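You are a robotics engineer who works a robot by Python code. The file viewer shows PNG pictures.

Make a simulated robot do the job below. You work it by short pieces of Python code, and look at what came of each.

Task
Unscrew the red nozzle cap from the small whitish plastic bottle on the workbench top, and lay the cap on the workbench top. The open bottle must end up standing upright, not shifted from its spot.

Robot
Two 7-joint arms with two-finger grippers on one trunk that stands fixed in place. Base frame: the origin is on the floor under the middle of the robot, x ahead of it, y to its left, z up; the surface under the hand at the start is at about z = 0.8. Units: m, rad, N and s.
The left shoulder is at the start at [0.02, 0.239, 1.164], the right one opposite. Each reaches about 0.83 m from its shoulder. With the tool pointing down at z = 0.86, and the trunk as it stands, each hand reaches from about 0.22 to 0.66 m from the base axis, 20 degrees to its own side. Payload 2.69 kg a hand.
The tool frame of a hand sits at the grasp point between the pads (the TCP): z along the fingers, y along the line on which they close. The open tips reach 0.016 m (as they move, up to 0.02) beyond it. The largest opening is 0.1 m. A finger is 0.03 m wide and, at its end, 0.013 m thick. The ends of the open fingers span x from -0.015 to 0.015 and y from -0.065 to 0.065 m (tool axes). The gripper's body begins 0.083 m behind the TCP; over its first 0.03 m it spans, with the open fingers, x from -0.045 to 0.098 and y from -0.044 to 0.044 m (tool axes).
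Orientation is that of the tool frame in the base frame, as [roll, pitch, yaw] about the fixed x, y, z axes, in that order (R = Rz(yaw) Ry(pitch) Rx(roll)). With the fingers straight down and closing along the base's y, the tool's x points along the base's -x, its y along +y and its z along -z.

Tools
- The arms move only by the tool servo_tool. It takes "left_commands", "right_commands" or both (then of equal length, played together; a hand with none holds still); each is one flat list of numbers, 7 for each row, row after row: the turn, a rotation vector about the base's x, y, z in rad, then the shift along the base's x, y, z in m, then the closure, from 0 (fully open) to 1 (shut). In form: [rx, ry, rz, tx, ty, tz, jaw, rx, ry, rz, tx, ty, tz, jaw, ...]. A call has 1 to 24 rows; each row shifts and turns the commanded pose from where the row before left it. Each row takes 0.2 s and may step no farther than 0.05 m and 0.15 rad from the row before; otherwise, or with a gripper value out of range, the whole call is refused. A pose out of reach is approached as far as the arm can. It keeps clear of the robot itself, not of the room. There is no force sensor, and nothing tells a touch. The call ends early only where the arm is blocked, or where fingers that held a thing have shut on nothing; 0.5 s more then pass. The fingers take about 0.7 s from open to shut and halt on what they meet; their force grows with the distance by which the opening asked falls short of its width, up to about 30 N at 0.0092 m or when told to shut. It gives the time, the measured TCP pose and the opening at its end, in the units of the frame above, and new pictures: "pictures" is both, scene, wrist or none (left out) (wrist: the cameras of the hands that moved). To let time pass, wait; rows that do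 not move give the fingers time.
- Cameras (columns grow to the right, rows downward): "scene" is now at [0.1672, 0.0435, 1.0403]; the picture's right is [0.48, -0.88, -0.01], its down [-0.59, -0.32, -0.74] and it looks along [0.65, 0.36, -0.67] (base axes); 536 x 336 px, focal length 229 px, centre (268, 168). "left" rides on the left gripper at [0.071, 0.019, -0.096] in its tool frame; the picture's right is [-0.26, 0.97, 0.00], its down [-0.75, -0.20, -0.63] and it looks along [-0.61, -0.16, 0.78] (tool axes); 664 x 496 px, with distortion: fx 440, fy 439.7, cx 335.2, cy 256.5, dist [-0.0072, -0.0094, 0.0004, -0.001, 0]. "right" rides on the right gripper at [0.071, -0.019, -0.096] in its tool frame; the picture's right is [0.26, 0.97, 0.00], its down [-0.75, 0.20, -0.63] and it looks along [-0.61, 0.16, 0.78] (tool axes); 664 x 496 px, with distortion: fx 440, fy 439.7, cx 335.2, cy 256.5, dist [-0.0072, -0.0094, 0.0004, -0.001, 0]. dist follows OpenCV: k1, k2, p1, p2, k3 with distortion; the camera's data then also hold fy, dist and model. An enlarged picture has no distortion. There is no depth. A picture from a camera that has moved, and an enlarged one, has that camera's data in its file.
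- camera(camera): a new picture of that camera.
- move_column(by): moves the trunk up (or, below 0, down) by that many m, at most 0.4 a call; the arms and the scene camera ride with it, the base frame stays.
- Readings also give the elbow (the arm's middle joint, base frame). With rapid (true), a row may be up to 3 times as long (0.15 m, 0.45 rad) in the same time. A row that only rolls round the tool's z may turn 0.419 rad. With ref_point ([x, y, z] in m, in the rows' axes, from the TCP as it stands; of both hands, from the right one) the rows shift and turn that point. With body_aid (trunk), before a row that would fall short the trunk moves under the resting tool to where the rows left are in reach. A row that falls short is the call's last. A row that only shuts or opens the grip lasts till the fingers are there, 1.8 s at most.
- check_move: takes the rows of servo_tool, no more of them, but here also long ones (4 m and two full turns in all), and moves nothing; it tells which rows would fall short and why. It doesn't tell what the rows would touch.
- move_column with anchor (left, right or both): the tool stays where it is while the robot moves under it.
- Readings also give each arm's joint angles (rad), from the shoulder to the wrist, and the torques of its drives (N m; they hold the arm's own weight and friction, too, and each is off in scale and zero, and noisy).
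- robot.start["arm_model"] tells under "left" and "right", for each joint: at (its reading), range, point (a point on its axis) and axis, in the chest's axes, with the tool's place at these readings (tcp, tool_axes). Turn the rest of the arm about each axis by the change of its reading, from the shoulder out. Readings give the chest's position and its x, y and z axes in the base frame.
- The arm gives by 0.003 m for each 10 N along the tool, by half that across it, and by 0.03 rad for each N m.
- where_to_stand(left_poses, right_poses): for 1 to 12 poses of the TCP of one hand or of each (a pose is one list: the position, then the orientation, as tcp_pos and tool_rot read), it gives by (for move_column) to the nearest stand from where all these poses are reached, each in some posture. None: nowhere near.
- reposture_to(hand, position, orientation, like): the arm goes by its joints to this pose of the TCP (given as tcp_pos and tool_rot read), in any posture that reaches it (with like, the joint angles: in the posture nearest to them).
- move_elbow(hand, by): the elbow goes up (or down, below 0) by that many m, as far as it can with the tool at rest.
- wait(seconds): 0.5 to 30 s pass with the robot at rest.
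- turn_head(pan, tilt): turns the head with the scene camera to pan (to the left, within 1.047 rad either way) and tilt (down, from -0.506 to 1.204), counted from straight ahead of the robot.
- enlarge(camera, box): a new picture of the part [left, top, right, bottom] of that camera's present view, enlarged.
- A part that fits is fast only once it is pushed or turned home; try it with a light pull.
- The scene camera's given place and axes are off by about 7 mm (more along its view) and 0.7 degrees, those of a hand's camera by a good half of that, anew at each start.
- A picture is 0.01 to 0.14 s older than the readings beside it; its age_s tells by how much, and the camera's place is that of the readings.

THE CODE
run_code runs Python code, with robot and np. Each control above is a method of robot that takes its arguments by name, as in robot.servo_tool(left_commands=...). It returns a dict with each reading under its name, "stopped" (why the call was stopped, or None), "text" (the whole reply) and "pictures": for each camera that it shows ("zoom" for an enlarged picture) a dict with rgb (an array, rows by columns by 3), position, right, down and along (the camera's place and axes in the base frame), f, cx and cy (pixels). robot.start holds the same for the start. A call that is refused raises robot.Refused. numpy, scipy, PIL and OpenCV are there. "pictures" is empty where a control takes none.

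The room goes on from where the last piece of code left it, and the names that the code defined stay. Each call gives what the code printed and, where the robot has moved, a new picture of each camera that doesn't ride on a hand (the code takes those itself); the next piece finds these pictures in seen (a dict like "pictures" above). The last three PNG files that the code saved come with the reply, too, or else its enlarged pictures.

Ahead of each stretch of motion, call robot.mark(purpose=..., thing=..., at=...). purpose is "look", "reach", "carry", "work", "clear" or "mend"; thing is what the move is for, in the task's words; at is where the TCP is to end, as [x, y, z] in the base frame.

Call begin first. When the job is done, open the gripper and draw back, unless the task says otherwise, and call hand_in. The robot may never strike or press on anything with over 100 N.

Request:
begin()

```text
The code runs in /workdir/runs/start0.
clock: 0.0
left_tcp_pos: [0.483, 0.1785, 1.0616]
left_tool_rot: [3.14, -0.001, -3.141]
left_opening: 0.1
left_joint angles: [2.615, -0.044, 0.141, 1.677, -0.045, -0.922, 0.173]
left_joint torques: [14.61, 2.83, -0.19, -5.18, -0.01, -0.25, -0.01]
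left_elbow: [0.2074, 0.2241, 1.43]
right_tcp_pos: [0.3928, -0.1771, 1.1044]
right_tool_rot: [-3.141, -0.002, -3.14]
right_opening: 0.0999
right_joint angles: [2.92, -0.028, 0.178, 1.995, -0.019, -0.908, 0.192]
right_joint torques: [11.21, 1.68, 0.05, -6.25, 0.02, -0.2, -0.02]
right_elbow: [0.1174, -0.2244, 1.4734]
trunk travel left (down, up): [-0.391, 0.299]
chest position: [0.0201, -0.0005, 1.1638]
chest axes: [[0.9999, -0.0002, -0.0173], [0.0002, 1.0, 0.0], [0.0173, 0.0, 0.9999]]
head pan, tilt: [0.503, 0.719]
at 0 s; pictures: scene
```

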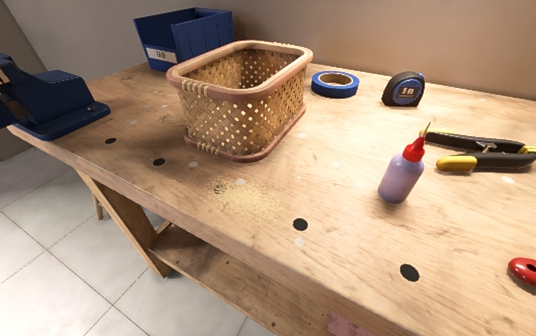

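```python
from PIL import Image
import json
s=robot.start
print(s.keys())
print(json.dumps(s['arm_model'],default=lambda o:np.array(o).tolist()))
p=s['pictures']['scene']
print({k:v for k,v in p.items() if k!='rgb'})
def save(p,name): Image.fromarray(np.array(p['rgb']).astype(np.uint8)).save(name)
z=robot.enlarge(camera='scene',box=[350,110,470,215])
pz=z['pictures']['zoom'];print({k:v for k,v in pz.items() if k!='rgb'},pz['rgb'].shape)
save(pz,'z.png')
L=robot.camera(camera='left')['pictures']['left'];save(L,'l.png')
R=robot.camera(camera='right')['pictures']['right'];save(R,'r.png')
for q in (L,R): print({k:v for k,v in q.items() if k!='rgb'})
```

```text
dict_keys(['stopped', 'text', 'clock', 'left_tcp_pos', 'left_tool_rot', 'left_opening', 'left_joint angles', 'left_joint torques', 'left_elbow', 'right_tcp_pos', 'right_tool_rot', 'right_opening', 'right_joint angles', 'right_joint torques', 'right_elbow', 'trunk travel left (down, up)', 'chest position', 'chest axes', 'head pan, tilt', 'pictures', 'arm_model'])
{"left": {"at": [2.6145, -0.04398, 0.14207, 1.67779, -0.04608, -0.92084, 0.17209], "range": [[-1.15192, 2.96706], [-0.40143, 2.56563], [-2.56563, 2.56563], [0.03491, 2.51327], [-2.86234, 2.86234], [-2.00713, 2.00713], [-3.00197, 3.00197]], "point": [[-0.0001, 0.1698, 0.0004], [-0.0001, 0.2388, 0.0004], [0.0471, 0.2346, 0.0848], [0.1826, 0.2205, 0.2671], [0.2762, 0.2058, 0.2361], [0.4389, 0.1783, 0.1189], [0.4407, 0.1783, 0.0639]], "axis": [[0.0, -1.0, 0.0], [-0.8728, 0.0, 0.4881], [-0.4876, 0.0439, -0.872], [0.1448, 0.989, -0.0312], [-0.804, 0.136, 0.5789], [-0.1713, -0.9852, -0.0064], [-0.0332, -0.0007, 0.9994]], "slides": [false, false, false, false, false, false, false], "tcp": [0.4457, 0.1784, -0.086], "tool_axes": [[-0.9994, 0.0001, -0.0332], [0.0, 1.0,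 0.0007], [0.0332, 0.0007, -0.9994]]}, "right": {"at": [2.91906, -0.02793, 0.1782, 1.99474, -0.01972, -0.90722, 0.19234], "range": [[-1.15192, 2.96706], [-0.40143, 2.56563], [-2.56563, 2.56563], [0.03491, 2.51327], [-2.86234, 2.86234], [-2.00713, 2.00713], [-3.00197, 3.00197]], "point": [[-0.0001, -0.1698, 0.0004], [-0.0001, -0.2388, 0.0004], [0.0196, -0.2361, 0.0951], [0.094, -0.2246, 0.3099], [0.1868, -0.2074, 0.2776], [0.3474, -0.177, 0.1582], [0.3492, -0.177, 0.1032]], "axis": [[0.0, -1.0, 0.0], [0.979, 0.0, -0.2038], [0.2037, 0.0279, 0.9786], [-0.1792, 0.9838, 0.0092], [0.7935, 0.15, -0.5898], [0.1906, -0.9816, 0.0067], [0.0333, -0.0004, -0.9994]], "slides": [false, false, false, false, false, false, false], "tcp": [0.3542, -0.1771, -0.0467], "tool_axes": [[-0.9994, 0.0004, -0.0333], [0.0004, 1.0, -0.0003], [0.0333, -0.0004, -0.9994]]}}
{'position': array([0.1672, 0.0435, 1.0403]), 'right': array([ 0.4818, -0.8762, -0.0083]), 'down': array([-0.5897, -0.3172, -0.7427]), 'along': array([ 0.6481,  0.3627, -0.6696]), 'f': 228.6, 'cx': 268.0, 'cy': 168.0, 'age_s': 0.048}
{'position': array([0.1672, 0.0435, 1.0403]), 'right': array([ 0.4818, -0.8762, -0.0083]), 'down': array([-0.5897, -0.3172, -0.7427]), 'along': array([ 0.6481,  0.3627, -0.6696]), 'f': 731.6, 'cx': -186.4, 'cy': 185.6, 'age_s': 0.048} (336, 536, 3)
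{'position': array([0.413 , 0.1968, 1.1584]), 'right': array([0.259 , 0.9659, 0.001 ]), 'down': array([ 0.7511, -0.2021,  0.6285]), 'along': array([ 0.6072, -0.1621, -0.7778]), 'f': 440.0, 'cx': 335.2, 'cy': 256.5, 'fy': 439.7, 'dist': array([-0.0072, -0.0094,  0.0004, -0.001 ,  0.    ]), 'model': 'radial', 'age_s': 0.046}
{'position': array([ 0.3221, -0.1954,  1.2008]), 'right': array([-2.573e-01,  9.663e-01, -2.000e-04]), 'down': array([0.7512, 0.2002, 0.6288]), 'along': array([ 0.6077,  0.1617, -0.7775]), 'f': 440.0, 'cx': 335.2, 'cy': 256.5, 'fy': 439.7, 'dist': array([-0.0072, -0.0094,  0.0004, -0.001 ,  0.    ]), 'model': 'radial', 'age_s': 0.03}
at 0 s; pictures: z.png, l.png, r.png
```

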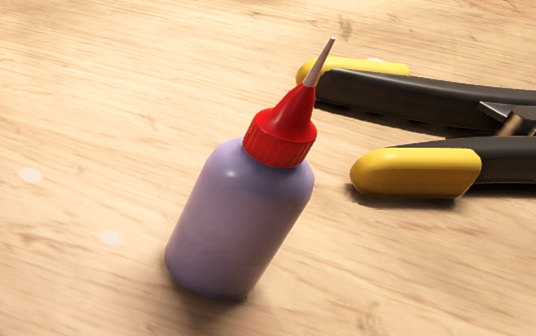

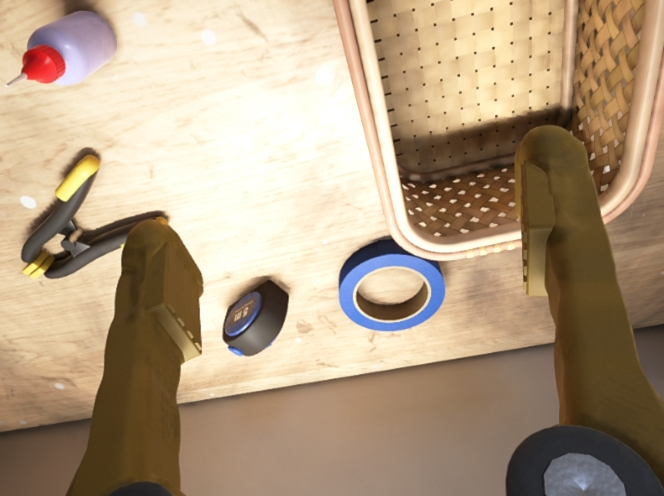

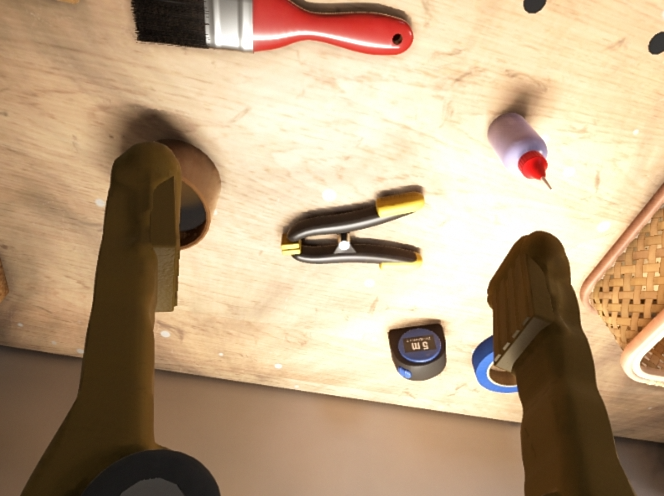

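```python
def meta(q): return {k:v for k,v in q.items() if k!='rgb'}
ZL=robot.enlarge(camera='left',box=[0,0,140,105])['pictures']['zoom'];save(ZL,'zl.png');print(meta(ZL),ZL['rgb'].shape)
ZR=robot.enlarge(camera='right',box=[450,100,590,205])['pictures']['zoom'];save(ZR,'zr.png');print(meta(ZR),ZR['rgb'].shape)
ZS=robot.enlarge(camera='scene',box=[372,116,462,172])['pictures']['zoom'];save(ZS,'zs.png');print(meta(ZS),ZS['rgb'].shape)
```

```text
{'position': array([0.413 , 0.1968, 1.1584]), 'right': array([0.259 , 0.9659, 0.001 ]), 'down': array([ 0.7511, -0.2021,  0.6285]), 'along': array([ 0.6072, -0.1621, -0.7778]), 'f': 2019.1, 'cx': 1559.7, 'cy': 1195.6, 'age_s': 0.046} (498, 664, 3)
{'position': array([ 0.3221, -0.1954,  1.2008]), 'right': array([-2.573e-01,  9.663e-01, -2.000e-04]), 'down': array([0.7512, 0.2002, 0.6288]), 'along': array([ 0.6077,  0.1617, -0.7775]), 'f': 2060.6, 'cx': -538.6, 'cy': 739.0, 'age_s': 0.03} (498, 664, 3)
{'position': array([0.1672, 0.0435, 1.0403]), 'right': array([ 0.4818, -0.8762, -0.0083]), 'down': array([-0.5897, -0.3172, -0.7427]), 'along': array([ 0.6481,  0.3627, -0.6696]), 'f': 1361.6, 'cx': -619.4, 'cy': 310.9, 'age_s': 0.048} (336, 536, 3)
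at 0 s; pictures: zl.png, zr.png, zs.png
```

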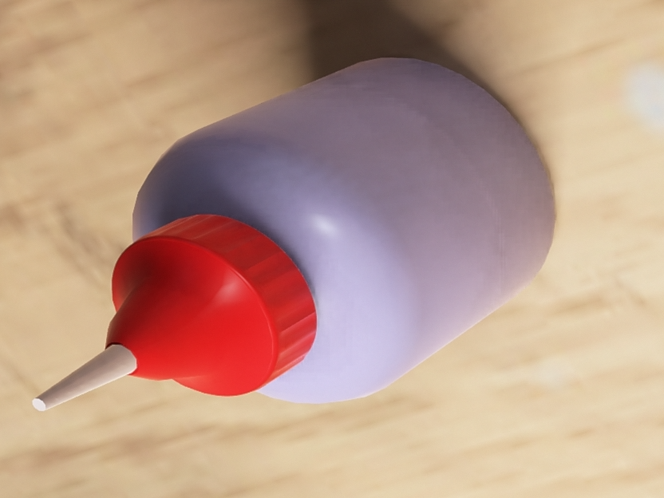

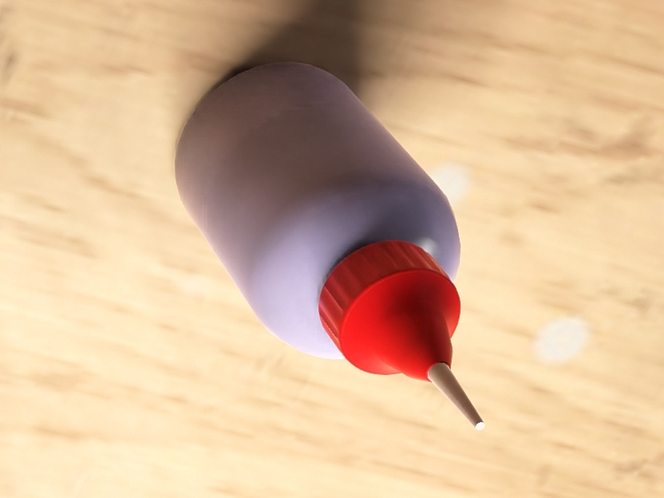

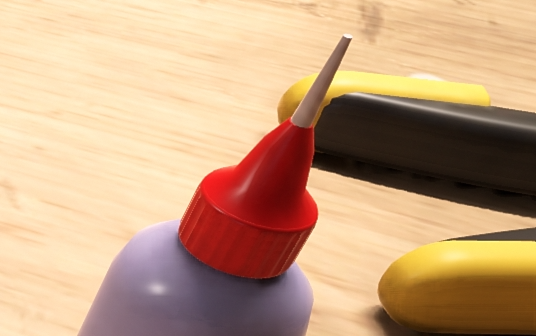

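```python
import cv2
def ray(c,u,v):
    if 'dist' in c and c['dist'] is not None:
        K=np.array([[c['f'],0,c['cx']],[0,c['fy'],c['cy']],[0,0,1]])
        x,y=cv2.undistortPoints(np.array([[[u,v]]],float),K,np.array(c['dist']))[0,0]
    else: x,y=(u-c['cx'])/c['f'],(v-c['cy'])/c['f']
    d=c['along']+x*c['right']+y*c['down'];return np.array(c['position']),d/np.linalg.norm(d)
def tri(obs):
    A=np.zeros((3,3));b=np.zeros(3);rs=[ray(*o) for o in obs]
    for o,d in rs:
        M=np.eye(3)-np.outer(d,d);A+=M;b+=M@o
    p=np.linalg.solve(A,b)
    return p,[round(float(np.linalg.norm(np.cross(p-o,d))),4) for o,d in rs]
def proj(c,P):
    P=np.atleast_2d(P)-c['position'];z=P@c['along'];x=P@c['right']/z;y=P@c['down']/z
    if c.get('dist') is not None:
        k1,k2,p1,p2,k3=c['dist'];r2=x*x+y*y;k=1+k1*r2+k2*r2*r2
        x,y=x*k+2*p1*x*y+p2*(r2+2*x*x),y*k+p1*(r2+2*y*y)+2*p2*x*y
    return np.stack([c['cx']+c['f']*x,c['cy']+c.get('fy',c['f'])*y],1)
def onz(c,u,v,z):
    o,d=ray(c,u,v);return o+d*(z-o[2])/d[2]
np.set_printoptions(precision=4,suppress=True)
S0=p
print('tip',tri([(ZL,39,404),(ZR,480,426)]),tri([(ZL,39,404),(ZR,480,426),(ZS,347,36)]))
print('nozbase',tri([(ZL,122,359),(ZR,439,373)]),tri([(ZL,122,359),(ZR,439,373),(ZS,302,121)]))
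print('spot',tri([(L,139,19),(R,546.3,138.5)]), tri([(L,139,19),(R,546.3,138.5),(pz,110,238)]))
print('spot2',tri([(L,208,37),(ZR,562,340)]), tri([(L,208,37),(ZR,562,340),(pz,30,174)]))
```

```text
tip (array([0.4415, 0.004 , 0.9149]), [0.0006, 0.0006]) (array([0.4408, 0.0003, 0.9129]), [0.002, 0.0043, 0.0052])
nozbase (array([0.4416, 0.0041, 0.8974]), [0.0006, 0.0006]) (array([0.4409, 0.0004, 0.895 ]), [0.0018, 0.0046, 0.0054])
spot (array([0.4393, 0.044 , 0.8056]), [0.0001, 0.0001]) (array([0.4385, 0.0419, 0.7999]), [0.0011, 0.005, 0.0054])
spot2 (array([0.4643, 0.0863, 0.8045]), [0.0009, 0.0009]) (array([0.4642, 0.0855, 0.7994]), [0.0006, 0.0041, 0.0038])
at 0 s; pictures: none, as the robot has not moved
```

```python
def overlay(c,ax,circles,name,scale=1):
    im=np.ascontiguousarray(np.array(c['rgb']).astype(np.uint8))
    if scale!=1: im=cv2.resize(im,None,fx=scale,fy=scale,interpolation=cv2.INTER_CUBIC)
    t=np.linspace(0,2*np.pi,90)
    for (z,r) in circles:
        P=np.stack([ax[0]+r*np.cos(t),ax[1]+r*np.sin(t),z+0*t],1)
        uv=(proj(c,P)+0.5)*scale-0.5
        cv2.polylines(im,[np.round(uv*16).astype(np.int32)],False,(0,255,0),1,cv2.LINE_AA,4)
    Image.fromarray(im).save(name)
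C=[(0.807,0.021),(0.856,0.021),(0.869,0.0125),(0.880,0.0125),(0.8974,0.0025),(0.9149,0.001)]
for c,n,(u,v) in ((ZL,'zl.png',(39,404)),(ZR,'zr.png',(480,426))):
    a=onz(c,u,v,0.9149);print(a);overlay(c,a,C,n)
c=dict(pz); 
# shift scene camera so it agrees
pts=[np.array([0.4415,0.004,0.9149]),np.array([0.4393,0.044,0.8056]),np.array([0.4643,0.0863,0.8045])]
uvs=[(333,38),(110,238),(30,174)]
from scipy.optimize import least_squares
def f(d):
    c['position']=pz['position']+d
    return (proj(c,np.array(pts))-np.array(uvs)).ravel()
r=least_squares(f,np.zeros(3));print(r.x,r.fun);f(r.x)
overlay(c,[0.4415,0.004],C,'zs.png',2)
```

```text
[0.441  0.0043 0.9149]
[0.4421 0.004  0.9149]
[ 0.0176  0.0054 -0.0041] [-0.6407 -1.2682  0.3119 -0.0298  0.6255  1.9511]
at 0 s; pictures: zl.png, zr.png, zs.png
```

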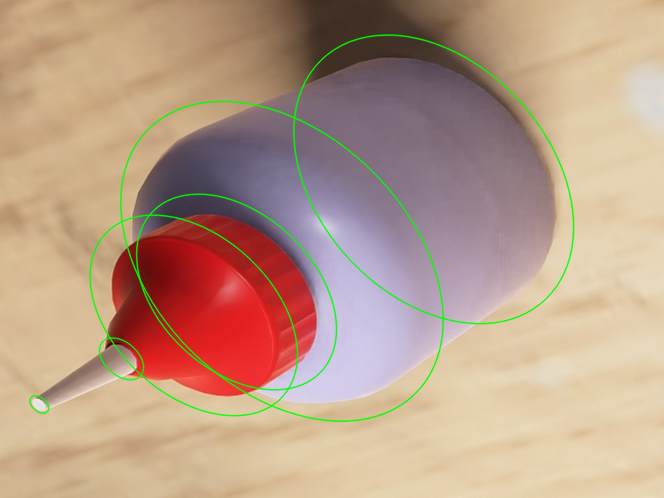

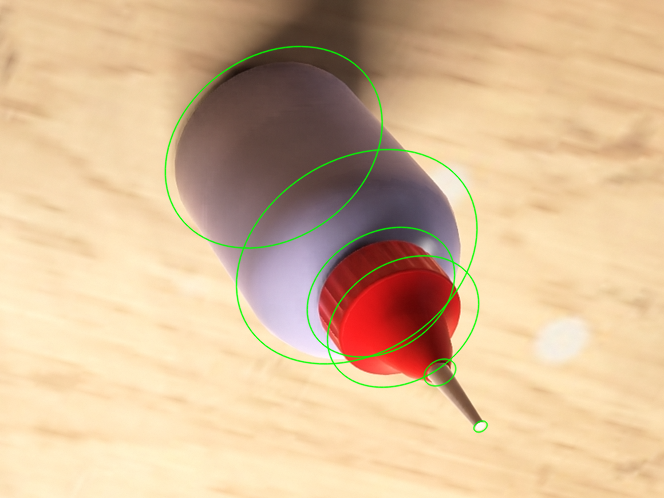

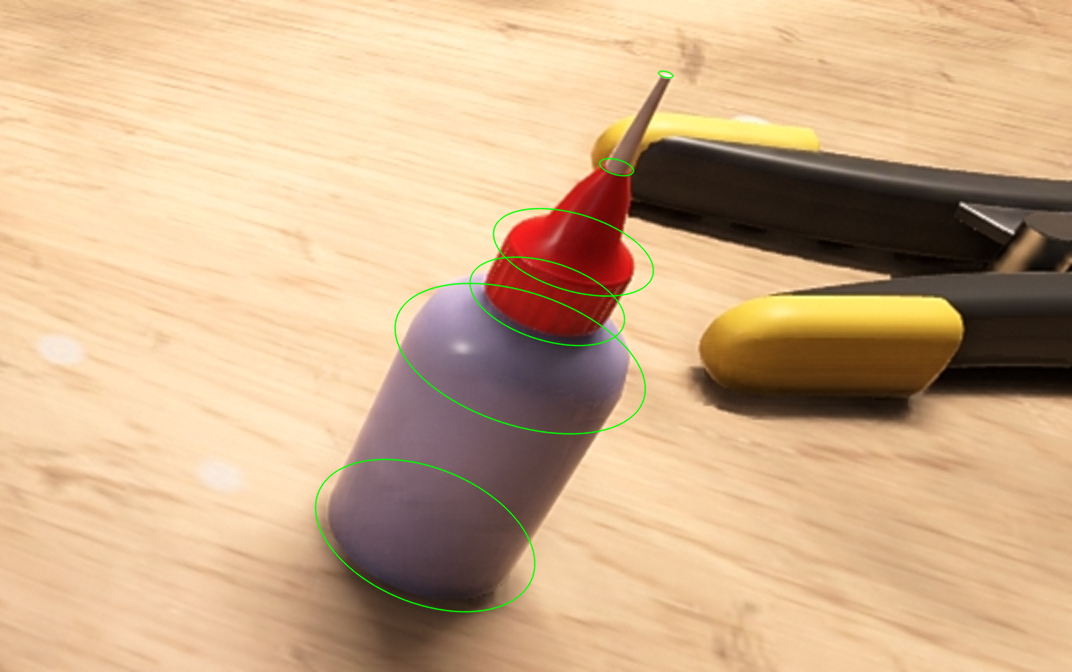

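```python
from scipy.spatial.transform import Rotation as Rot
AM=s['arm_model']
CH=np.array(s['chest position']);CA=np.array(s['chest axes']).T
def fk(h,q,ch=None,ca=None,full=False):
    ch=CH if ch is None else ch; ca=CA if ca is None else ca
    m=AM[h];Rm=np.eye(3);t=np.zeros(3);pts=[]
    for i in range(7):
        a=np.array(m['axis'][i]);a=a/np.linalg.norm(a);p0=np.array(m['point'][i])
        pts.append(ch+ca@(Rm@p0+t))
        Ri=Rot.from_rotvec(a*(q[i]-m['at'][i])).as_matrix()
        t=Rm@(p0-Ri@p0)+t;Rm=Rm@Ri
    P=ch+ca@(Rm@np.array(m['tcp'])+t);T=ca@Rm@np.array(m['tool_axes']).T
    return (P,T,np.array(pts)) if full else (P,T)
for h in('left','right'):
    P,T,pts=fk(h,s[h+'_joint angles'],full=True);print(P,Rot.from_matrix(T).as_euler('xyz'));print(pts)
def ik(h,P,T,q0,ch=None,w=0.01):
    lo,hi=np.array(AM[h]['range']).T
    def f(q):
        p,t=fk(h,q,ch);return np.r_[(p-P)*5,Rot.from_matrix(t@T.T).as_rotvec(),w*(q-q0)]
    r=least_squares(f,np.clip(q0,lo+.02,hi-.02),bounds=(lo+.01,hi-.01));return r.x,np.linalg.norm(r.fun[:6])
def side(az,th,up=True):
    z=np.array([np.cos(az)*np.cos(th),np.sin(az)*np.cos(th),-np.sin(th)])
    y=np.array([-np.sin(az),np.cos(az),0])*(-1 if up else 1)
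    return np.stack([np.cross(y,z),y,z],1)
for nm,c,uv in [('brush end',R,(412,38)),('brush bristle',R,(135,25)),('brush mid',R,(250,50)),('cup base',R,(170,170)),('plier h1',R,(423,203)),('plier nose',R,(282,248)),('basket near corner',S0,(250,163)),('basket far corner',S0,(305,112)),('edge1',S0,(150,208)),('edge2',S0,(400,325))]:
    print(nm,onz(c,*uv,0.805))
```

```text
[0.4644 0.1781 1.0705] [ 3.1411  0.0159 -3.1394]
[[0.02   0.1693 1.1642]
 [0.0201 0.2383 1.1642]
 [0.0687 0.2341 1.2478]
 [0.2072 0.22   1.4278]
 [0.3003 0.2054 1.3953]
 [0.4612 0.178  1.2755]
 [0.462  0.178  1.2205]]
[ 0.3732 -0.1777  1.1112] [-3.1415  0.0158  3.1407]
[[ 0.02   -0.1703  1.1642]
 [ 0.02   -0.2393  1.1642]
 [ 0.0412 -0.2366  1.2586]
 [ 0.1191 -0.2251  1.4721]
 [ 0.2114 -0.2079  1.4383]
 [ 0.37   -0.1776  1.3162]
 [ 0.3708 -0.1776  1.2612]]
brush end [ 0.3902 -0.1115  0.805 ]
brush bristle [ 0.4388 -0.3329  0.805 ]
brush mid [ 0.4341 -0.2396  0.805 ]
cup base [ 0.5664 -0.3011  0.805 ]
plier h1 [ 0.5375 -0.0423  0.805 ]
plier nose [ 0.635  -0.1748  0.805 ]
basket near corner [0.3918 0.2016 0.805 ]
basket far corner [0.5861 0.1872 0.805 ]
edge1 [0.2548 0.2682 0.805 ]
edge2 [ 0.2708 -0.0282  0.805 ]
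at 0 s; pictures: none, as the robot has not moved
```

```python
Ry=Rot.from_rotvec([0,0.0173,0]).as_matrix()
CH=Ry@np.array(s['chest position']);CA=Ry@np.array(s['chest axes']).T
for h in('left','right'):
    P,T=fk(h,s[h+'_joint angles']);print(P-s[h+'_tcp_pos'])
B=np.array([0.4415,0.004])
rng=np.random.default_rng(0)
def sols(h,P,T,ch=None,n=14):
    lo,hi=np.array(AM[h]['range']).T;out=[]
    for k in range(n):
        q0=np.array(s[h+'_joint angles']) if k==0 else rng.uniform(lo,hi)
        q,e=ik(h,P,T,q0,ch,w=0.003)
        if e<0.005:
            q,e=ik(h,P,T,q,ch,w=0.001);out.append((min((q-lo).min(),(hi-q).min()),q))
    return sorted(out,key=lambda a:-a[0])
for az in(30,50,70,90):
  for th,up in((20,True),(48,False)):
    T=side(np.radians(az),np.radians(th),up);P=np.r_[B,0.835]
    o=sols('right',P,T)
    print(az,th,up,len(o))
    for m,q in o[:2]: print('    ',round(m,2),q.round(2),fk('right',q,full=True)[2][3])
```

```text
[-0.0001 -0.0004  0.0007]
[-0.0004 -0.0006  0.0002]
30 20 True 5
     0.49 [ 1.03  0.52  1.26  2.03 -0.46  1.1   1.69] [ 0.284  -0.3759  1.0002]
     0.49 [ 1.06  0.51  1.22  2.03 -0.45  1.12  1.73] [ 0.29   -0.3732  1.0072]
30 48 False 9
     0.48 [ 1.82  0.1   0.7   2.04  0.35  0.88 -1.  ] [ 0.3593 -0.254   1.216 ]
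     0.48 [ 1.22  0.46  1.37  2.04  0.38  1.15 -1.8 ] [ 0.3192 -0.3572  1.0495]
50 20 True 9
     0.54 [ 1.42  0.5   0.85  1.98 -0.68  0.79  2.13] [ 0.3257 -0.3752  1.0943]
     0.54 [ 1.16  0.64  1.18  1.98 -0.58  0.62  1.79] [ 0.2859 -0.4093  1.039 ]
50 48 False 10
     0.51 [ 1.89  0.14  0.58  2.    0.02  0.55 -0.98] [ 0.3545 -0.2682  1.2355]
     0.22 [ 2.04 -0.18  0.32  2.   -0.35  0.61 -0.28] [ 0.3355 -0.1715  1.2776]
70 20 True 12
     0.7 [1.02 0.71 1.45 1.82 0.21 0.01 0.8 ] [ 0.2601 -0.4281  1.0196]
     0.7 [1.02 0.71 1.46 1.82 0.56 0.01 0.45] [ 0.2594 -0.4283  1.0185]
70 48 False 11
     0.63 [ 1.84  0.28  0.64  1.89 -0.17  0.19 -1.2 ] [ 0.3513 -0.3103  1.2181]
     0.51 [ 1.94  0.11  0.46  1.89 -0.81  0.29 -0.4 ] [ 0.3514 -0.2619  1.2498]
90 20 True 6
     0.94 [ 1.15  0.63  1.38  1.57 -0.32 -0.48  1.3 ] [ 0.2879 -0.407   1.04  ]
     0.92 [ 1.45  0.52  0.91  1.57  0.53 -0.51  0.67] [ 0.3263 -0.379   1.1051]
90 48 False 11
     0.8 [ 1.62  0.45  0.96  1.71 -0.97 -0.33 -0.86] [ 0.3411 -0.3585  1.1567]
     0.8 [ 1.48  0.52  1.16  1.71 -1.26 -0.47 -0.68] [ 0.3301 -0.3768  1.1205]
at 0 s; pictures: none, as the robot has not moved
```

```python
robot.mark(purpose='look',thing='small whitish plastic bottle',at=list(map(float,s['right_tcp_pos'])))
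r=robot.turn_head(pan=-0.2,tilt=0.5)
S1=r['pictures']['scene'];print(meta(S1))
F1=robot.enlarge(camera='left',box=[60,200,280,365])['pictures']['zoom'];save(F1,'f1.png')
F2=robot.enlarge(camera='left',box=[420,115,664,305])['pictures']['zoom'];save(F2,'f2.png')
Image.fromarray(S1['rgb']).resize((1072,672),Image.LANCZOS).save('s.png')
```

```text
{'position': array([ 0.1846, -0.0195,  1.0608]), 'right': array([-0.1983, -0.9801,  0.0034]), 'down': array([-0.4837,  0.0949, -0.8701]), 'along': array([ 0.8525, -0.1742, -0.4929]), 'f': 228.6, 'cx': 268.0, 'cy': 168.0, 'age_s': 0.02}
at 1 s; pictures: scene, f1.png, f2.png, s.png
```

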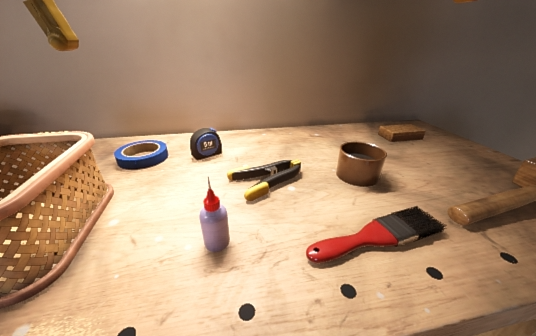

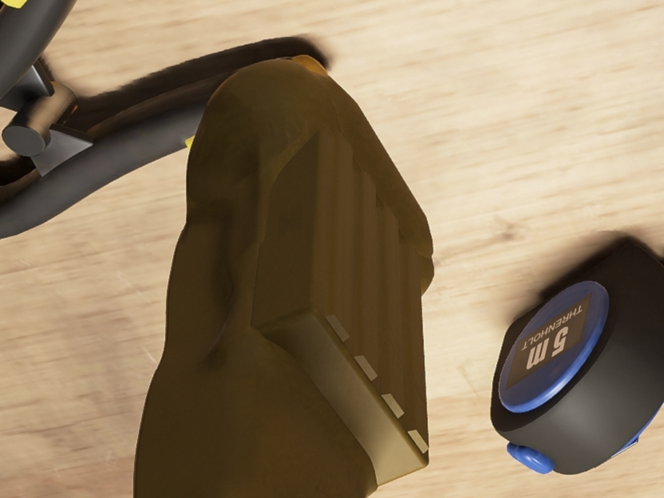

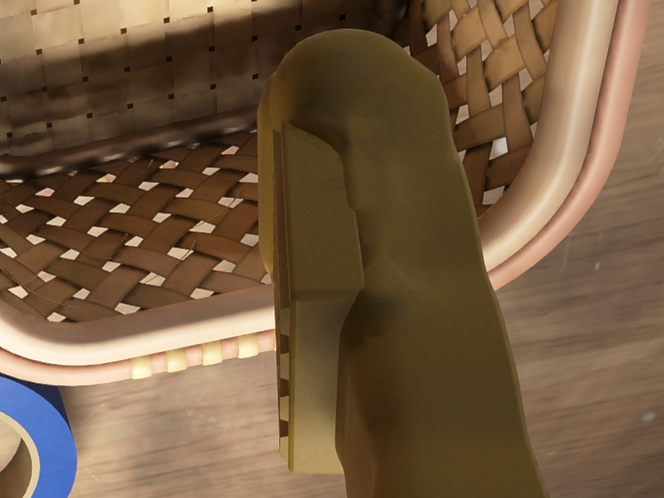

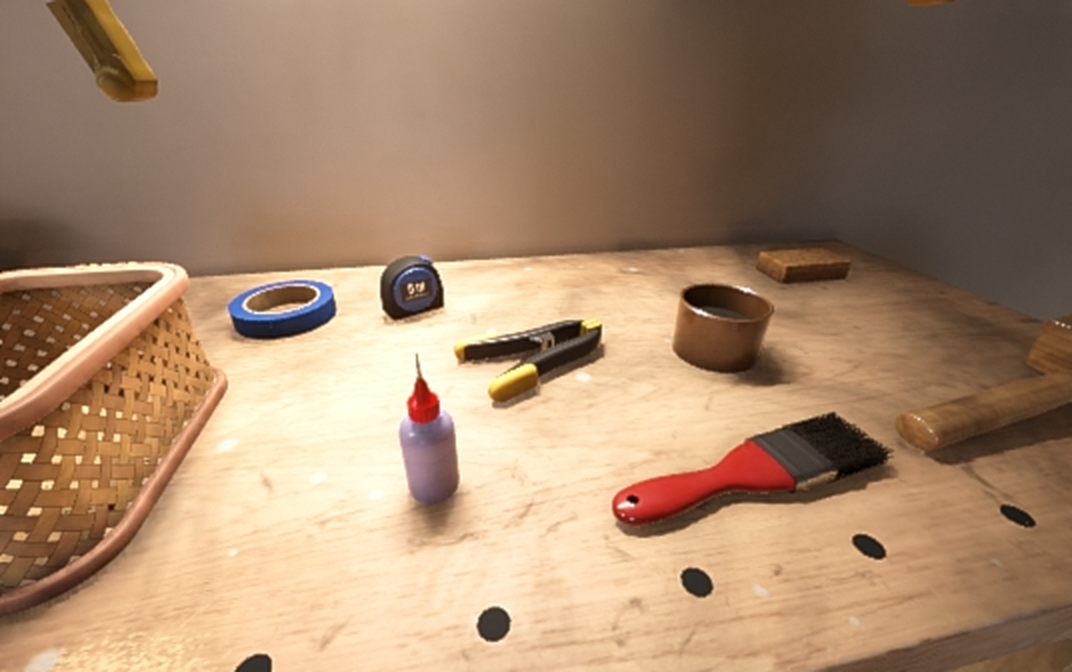

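```python
st=r
def pose(r,h): return np.array(r[h+'_tcp_pos']),Rot.from_euler('xyz',r[h+'_tool_rot']).as_matrix()
def intool(c,r,h,u,v,y):
    P,T=pose(r,h);o,d=ray(c,u,v);o=T.T@(o-P);d=T.T@d;return o+d*(y-o[1])/d[1]
for uv in[(314,305),(428,463),(321,131),(420,250),(432,270)]: print(uv,intool(F1,r,'left',*uv,-0.0505))
for uv in[(296,292),(289,470),(282,121)]: print(uv,intool(F2,r,'left',*uv,0.0505))
ZS1=robot.enlarge(camera='scene',box=[140,170,284,260])['pictures']['zoom'];save(ZS1,'zs.png')
F3=robot.enlarge(camera='right',box=[40,130,300,325])['pictures']['zoom'];save(F3,'f1.png')
F4=robot.enlarge(camera='right',box=[420,220,640,385])['pictures']['zoom'];save(F4,'f2.png')
print(r['text'])
```

```text
(314, 305) [-0.0015 -0.0505 -0.0092]
(428, 463) [-0.0254 -0.0505 -0.0091]
(321, 131) [ 0.007  -0.0505  0.0069]
(420, 250) [-0.0129 -0.0505  0.0105]
(432, 270) [-0.0159 -0.0505  0.0104]
(296, 292) [-0.0061  0.0505 -0.0032]
(289, 470) [-0.0333  0.0505 -0.0016]
(282, 121) [0.011  0.0505 0.0011]
clock: 1.5
left_tcp_pos: [0.4828, 0.1783, 1.0606]
left_tool_rot: [3.138, -0.001, -3.141]
left_opening: 0.1
left_joint angles: [2.615, -0.044, 0.141, 1.681, -0.045, -0.92, 0.173]
left_joint torques: [14.74, 2.64, -0.16, -4.95, -0.02, -0.23, 0.01]
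left_elbow: [0.2074, 0.2241, 1.43]
right_tcp_pos: [0.3927, -0.1783, 1.1025]
right_tool_rot: [-3.141, -0.002, -3.14]
right_opening: 0.0999
right_joint angles: [2.918, -0.028, 0.178, 1.997, -0.019, -0.906, 0.192]
right_joint torques: [11.29, 1.84, 0.0, -6.27, 0.01, -0.19, 0.0]
right_elbow: [0.12, -0.224, 1.4707]
trunk travel left (down, up): [-0.391, 0.299]
chest position: [0.0201, -0.0005, 1.1638]
chest axes: [[0.9999, -0.0002, -0.0173], [0.0002, 1.0, 0.0], [0.0173, 0.0, 0.9999]]
head pan, tilt: [-0.199, 0.499]
at 1 s; pictures: zs.png, f1.png, f2.png
```

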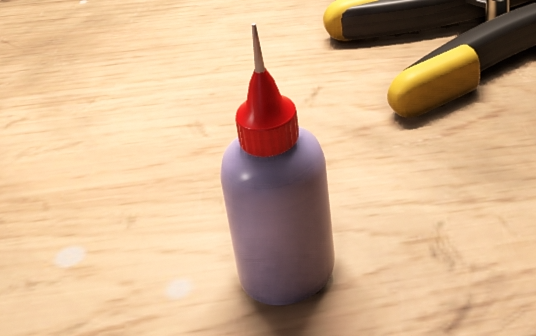

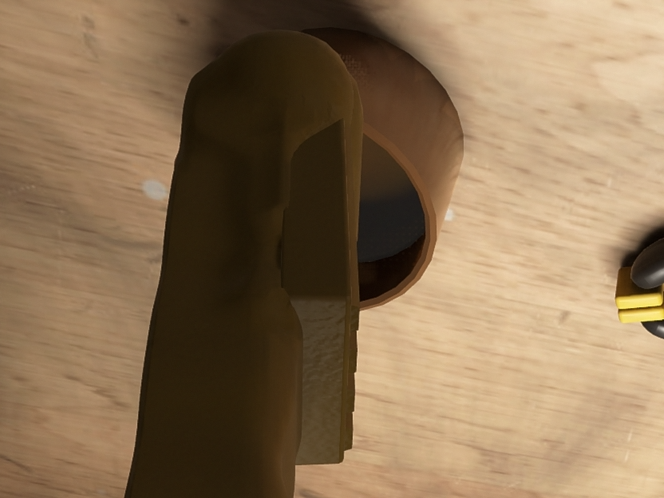

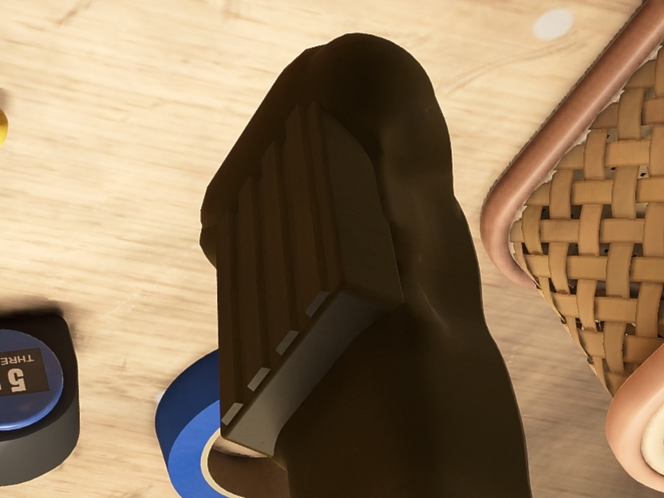

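```python
def down(camaz):
    x=np.array([np.cos(camaz),np.sin(camaz),0]);z=np.array([0,0,-1.]);return np.stack([x,np.cross(z,x),z],1)
def rows(P0,T0,way):
    out=[]
    for P,T,j in way:
        out+=list(Rot.from_matrix(T@T0.T).as_rotvec())+list(P-P0)+[j];P0,T0=P,T
    return [float(v) for v in out]
AZ=np.radians(52);TH=np.radians(22)
TR=side(AZ,TH);PRg=np.r_[B,0.836];PRp=PRg-0.06*TR[:,2]+[0,0,0.005]
PL0,TL0=pose(st,'left');PR0,TR0=pose(st,'right')
PLp=np.r_[B,0.965]
def planA(N=24,cam_end=0):
    v=np.ones(N);v[0]=.5;v[-1]=.4;v[-2]=.8;u=np.cumsum(v)/v.sum()
    rv=Rot.from_matrix(TR@TR0.T).as_rotvec()
    wl=[];wr=[]
    mid=PRp-0.10*TR[:,2]+[0.02,0,0.02]
    for a in u:
        wl.append((PL0+(PLp-PL0)*np.array([a,a,a*a]),down(np.radians(180+(cam_end-180)*a)),0.5*a))
        wr.append(((1-a)**2*PR0+2*a*(1-a)*mid+a*a*PRp,Rot.from_rotvec(rv*a).as_matrix()@TR0,0.25*a))
    return wl,wr
wl,wr=planA(24,-8)
ql=np.array(st['left_joint angles']);qr=np.array(st['right_joint angles'])
for i,(a,b) in enumerate(zip(wl,wr)):
    ql,e1=ik('left',a[0],a[1],ql);qr,e2=ik('right',b[0],b[1],qr)
    if i%3==2: print(i,ql.round(2),qr.round(2),round(e1+e2,4),b[0],fk('right',qr,full=True)[2][5])
print(robot.check_move(left_commands=rows(PL0,TL0,wl),right_commands=rows(PR0,TR0,wr))['text'])
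wl2=wl[2::3]+[(np.r_[B,0.8885],down(np.radians(a)),0.8) for a in np.linspace(-8,315,16)]
wr2=wr[2::3]+[(PRg,TR,0.63)]*16
print(robot.check_move(left_commands=rows(PL0,TL0,wl2),right_commands=rows(PR0,TR0,wr2))['text'])
```

```text
2 [ 2.6  -0.01  0.24  1.69 -0.15 -0.92 -0.06] [ 2.82  0.02  0.16  2.03  0.11 -0.81  0.28] 0.0 [ 0.3885 -0.1638  1.064 ] [ 0.3999 -0.1941  1.2665]
5 [ 2.58  0.04  0.35  1.7  -0.28 -0.92 -0.34] [ 2.69  0.12  0.17  2.08  0.26 -0.67  0.36] 0.0 [ 0.3853 -0.1462  1.0218] [ 0.4008 -0.2139  1.2147]
8 [ 2.53  0.07  0.46  1.7  -0.4  -0.93 -0.63] [ 2.55  0.26  0.2   2.13  0.41 -0.51  0.39] 0.0 [ 0.3842 -0.1282  0.9839] [ 0.3935 -0.231   1.1611]
11 [ 2.47  0.09  0.57  1.7  -0.52 -0.94 -0.92] [ 2.37  0.46  0.3   2.17  0.55 -0.31  0.39] 0.0 [ 0.3852 -0.1101  0.9504] [ 0.3785 -0.2419  1.1072]
14 [ 2.4   0.1   0.67  1.7  -0.64 -0.95 -1.22] [ 2.09  0.73  0.54  2.2   0.63 -0.07  0.35] 0.0001 [ 0.3882 -0.0916  0.9212] [ 0.3574 -0.2437  1.0552]
17 [ 2.32  0.09  0.75  1.69 -0.75 -0.96 -1.53] [1.56 0.95 1.03 2.21 0.51 0.18 0.45] 0.0001 [ 0.3934 -0.0729  0.8963] [ 0.3327 -0.2344  1.0072]
20 [ 2.23  0.07  0.83  1.67 -0.85 -0.97 -1.85] [0.99 0.96 1.52 2.2  0.17 0.36 0.76] 0.0001 [ 0.4006 -0.0539  0.8758] [ 0.3074 -0.2129  0.9655]
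23 [ 2.16  0.05  0.87  1.65 -0.93 -0.98 -2.1 ] [ 0.7   0.87  1.76  2.18 -0.05  0.47  0.97] 0.0 [ 0.4073 -0.0398  0.8635] [ 0.2903 -0.1897  0.9403]
every row is in reach
left hand would fall short: row 24 (row 24: the arm would meet the robot's body; short by 0.0 m and 0.157 rad; another posture of the arm reaches the last pose; with body_aid the robot looks for a place from which the rows are in reach)
at 1 s; pictures: scene
```

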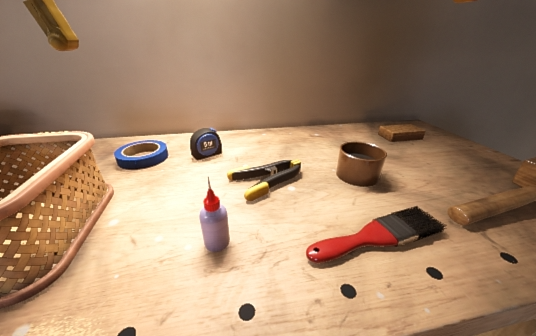

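```python
robot.mark(purpose='reach',thing='small whitish plastic bottle',at=[float(v) for v in PRg])
r=robot.servo_tool(left_commands=rows(PL0,TL0,wl),right_commands=rows(PR0,TR0,wr),pictures='both')
print(r['text']);st=r
A=r['pictures'];rA=r
cmdL=wl[-1];cmdR=wr[-1]
save(A['left'],'l.png');save(A['right'],'r.png')
ZS2=robot.enlarge(camera='scene',box=[110,20,500,265])['pictures']['zoom'];Image.fromarray(ZS2['rgb']).resize((1072,672),Image.LANCZOS).save('s.png')
```

```text
clock: 7.9
left_tcp_pos: [0.4405, 0.0032, 0.9664]
left_tool_rot: [-3.139, 0.001, -0.139]
left_opening: 0.0509
left_joint angles: [2.164, 0.049, 0.874, 1.649, -0.922, -0.979, -2.098]
left_joint torques: [16.6, 4.18, 3.9, -2.76, -0.07, -0.19, 0.0]
left_elbow: [0.3003, 0.2295, 1.326]
right_tcp_pos: [0.4057, -0.0371, 0.8652]
right_tool_rot: [-3.13, -1.186, 0.895]
right_opening: 0.0758
right_joint angles: [0.616, 0.857, 1.859, 2.196, 0.051, 0.485, 0.831]
right_joint torques: [10.26, 3.82, 7.37, 7.29, -0.48, -0.7, 0.0]
right_elbow: [0.1619, -0.4628, 0.9801]
left joints allow a turn about the tool's z of: [1.047, -2.443]
right joints allow a turn about the tool's z of: [3.142, -6.109]
trunk travel left (down, up): [-0.391, 0.299]
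chest position: [0.0202, -0.0006, 1.1633]
chest axes: [[0.9998, 0.0001, -0.0173], [-0.0001, 1.0, 0.0], [0.0173, 0.0, 0.9998]]
head pan, tilt: [-0.199, 0.499]
at 8 s; pictures: scene, l.png, r.png, s.png
```

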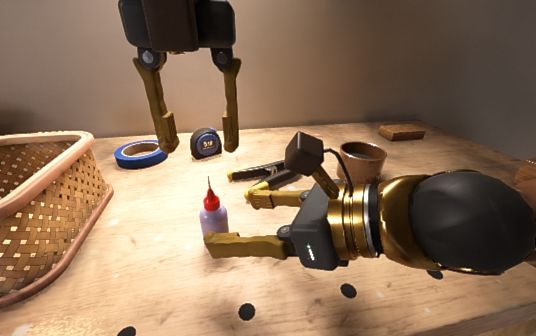

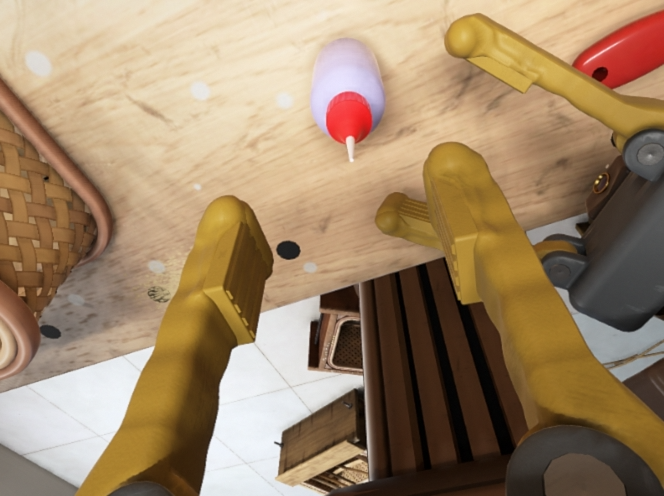

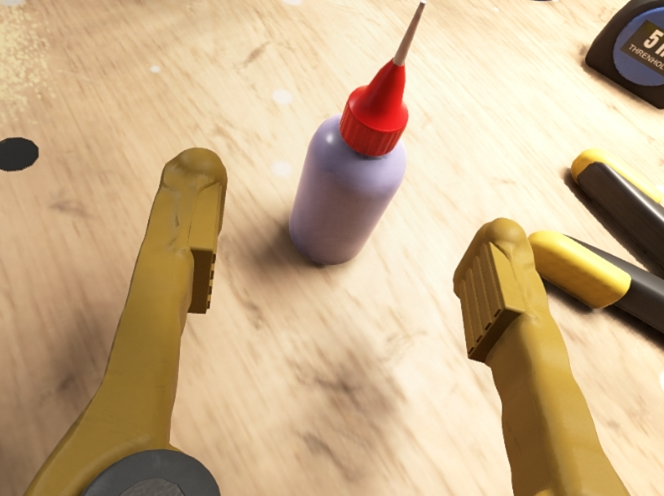

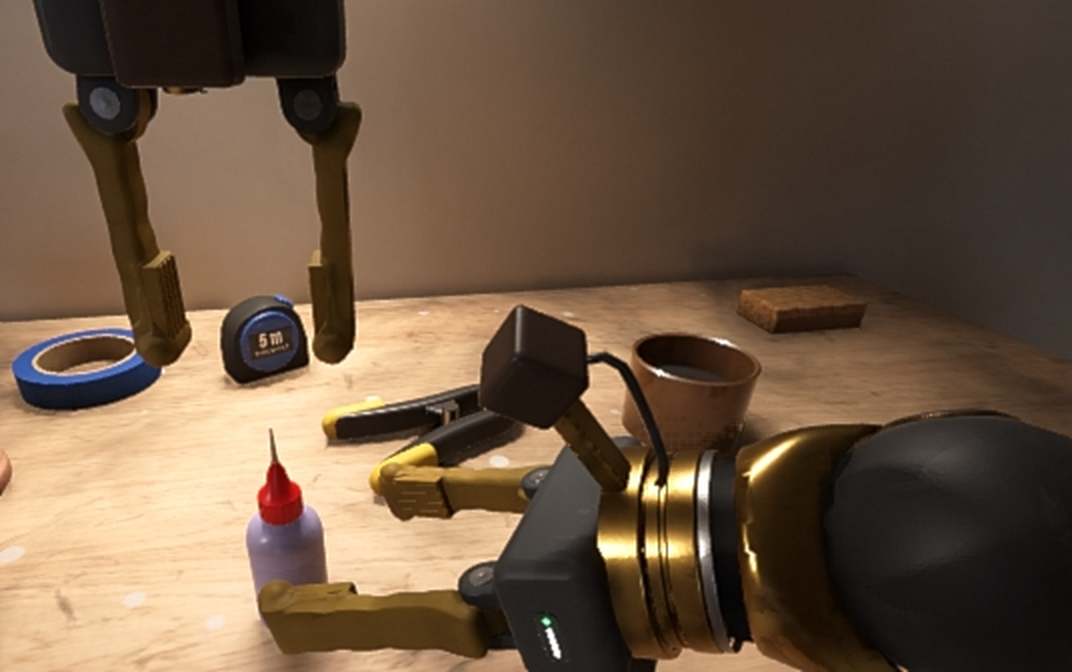

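```python
ZL2=robot.enlarge(camera='left',box=[180,20,400,185])['pictures']['zoom'];save(ZL2,'zl.png')
ZR2=robot.enlarge(camera='right',box=[220,0,480,195])['pictures']['zoom'];save(ZR2,'zr.png')
ZS3=robot.enlarge(camera='scene',box=[110,110,318,240])['pictures']['zoom'];Image.fromarray(ZS3['rgb']).resize((1072,672),Image.LANCZOS).save('s.png')
```

```text
at 8 s; pictures: zl.png, zr.png, s.png
```

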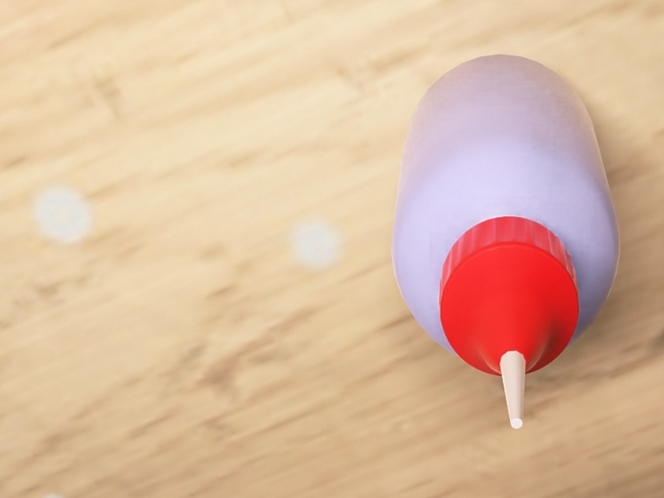

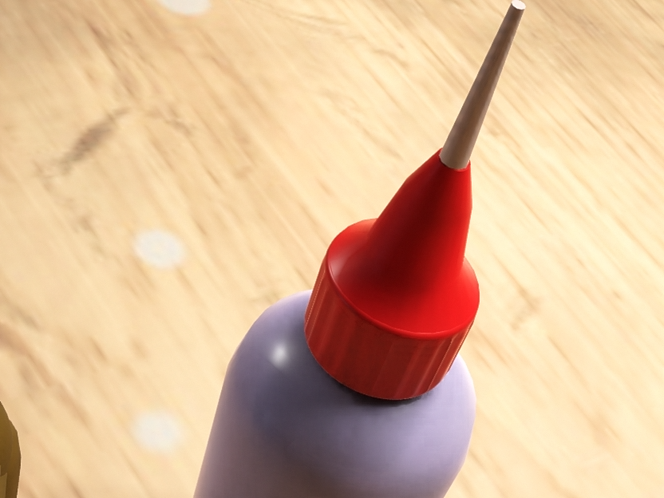

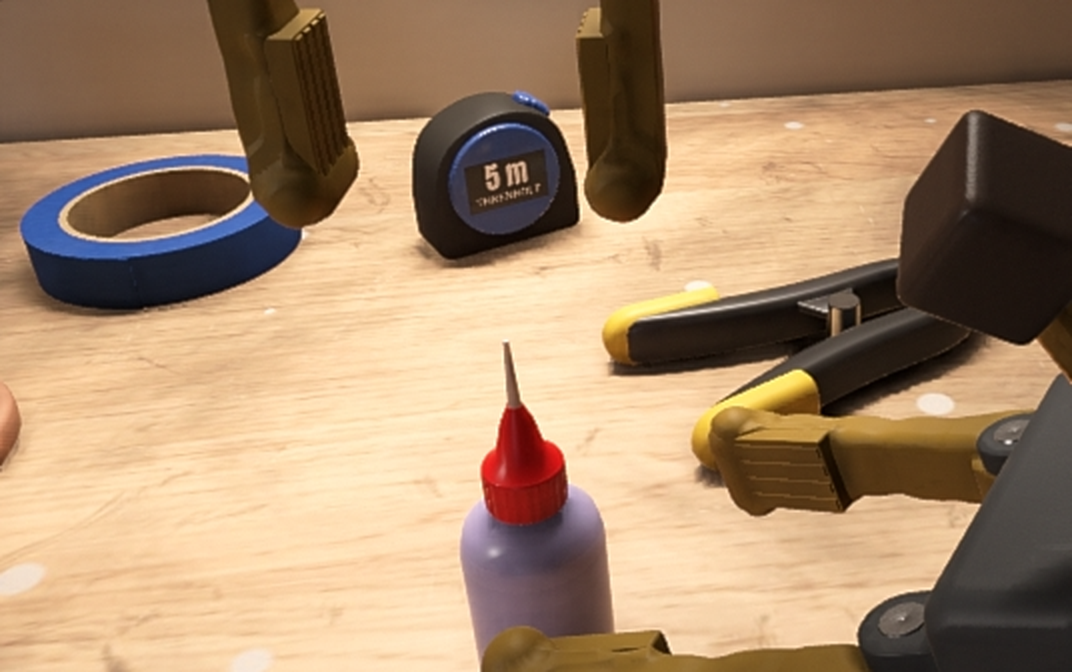

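```python
G1=robot.enlarge(camera='left',box=[180,130,500,370])['pictures']['zoom'];Image.fromarray(G1['rgb']).resize((1328,996),Image.LANCZOS).save('f1.png')
G2=robot.enlarge(camera='right',box=[160,110,540,395])['pictures']['zoom'];Image.fromarray(G2['rgb']).resize((1328,996),Image.LANCZOS).save('f2.png')
print(G1['rgb'].shape,G2['rgb'].shape)
```

```text
(498, 664, 3) (498, 664, 3)
at 8 s; pictures: f1.png, f2.png
```

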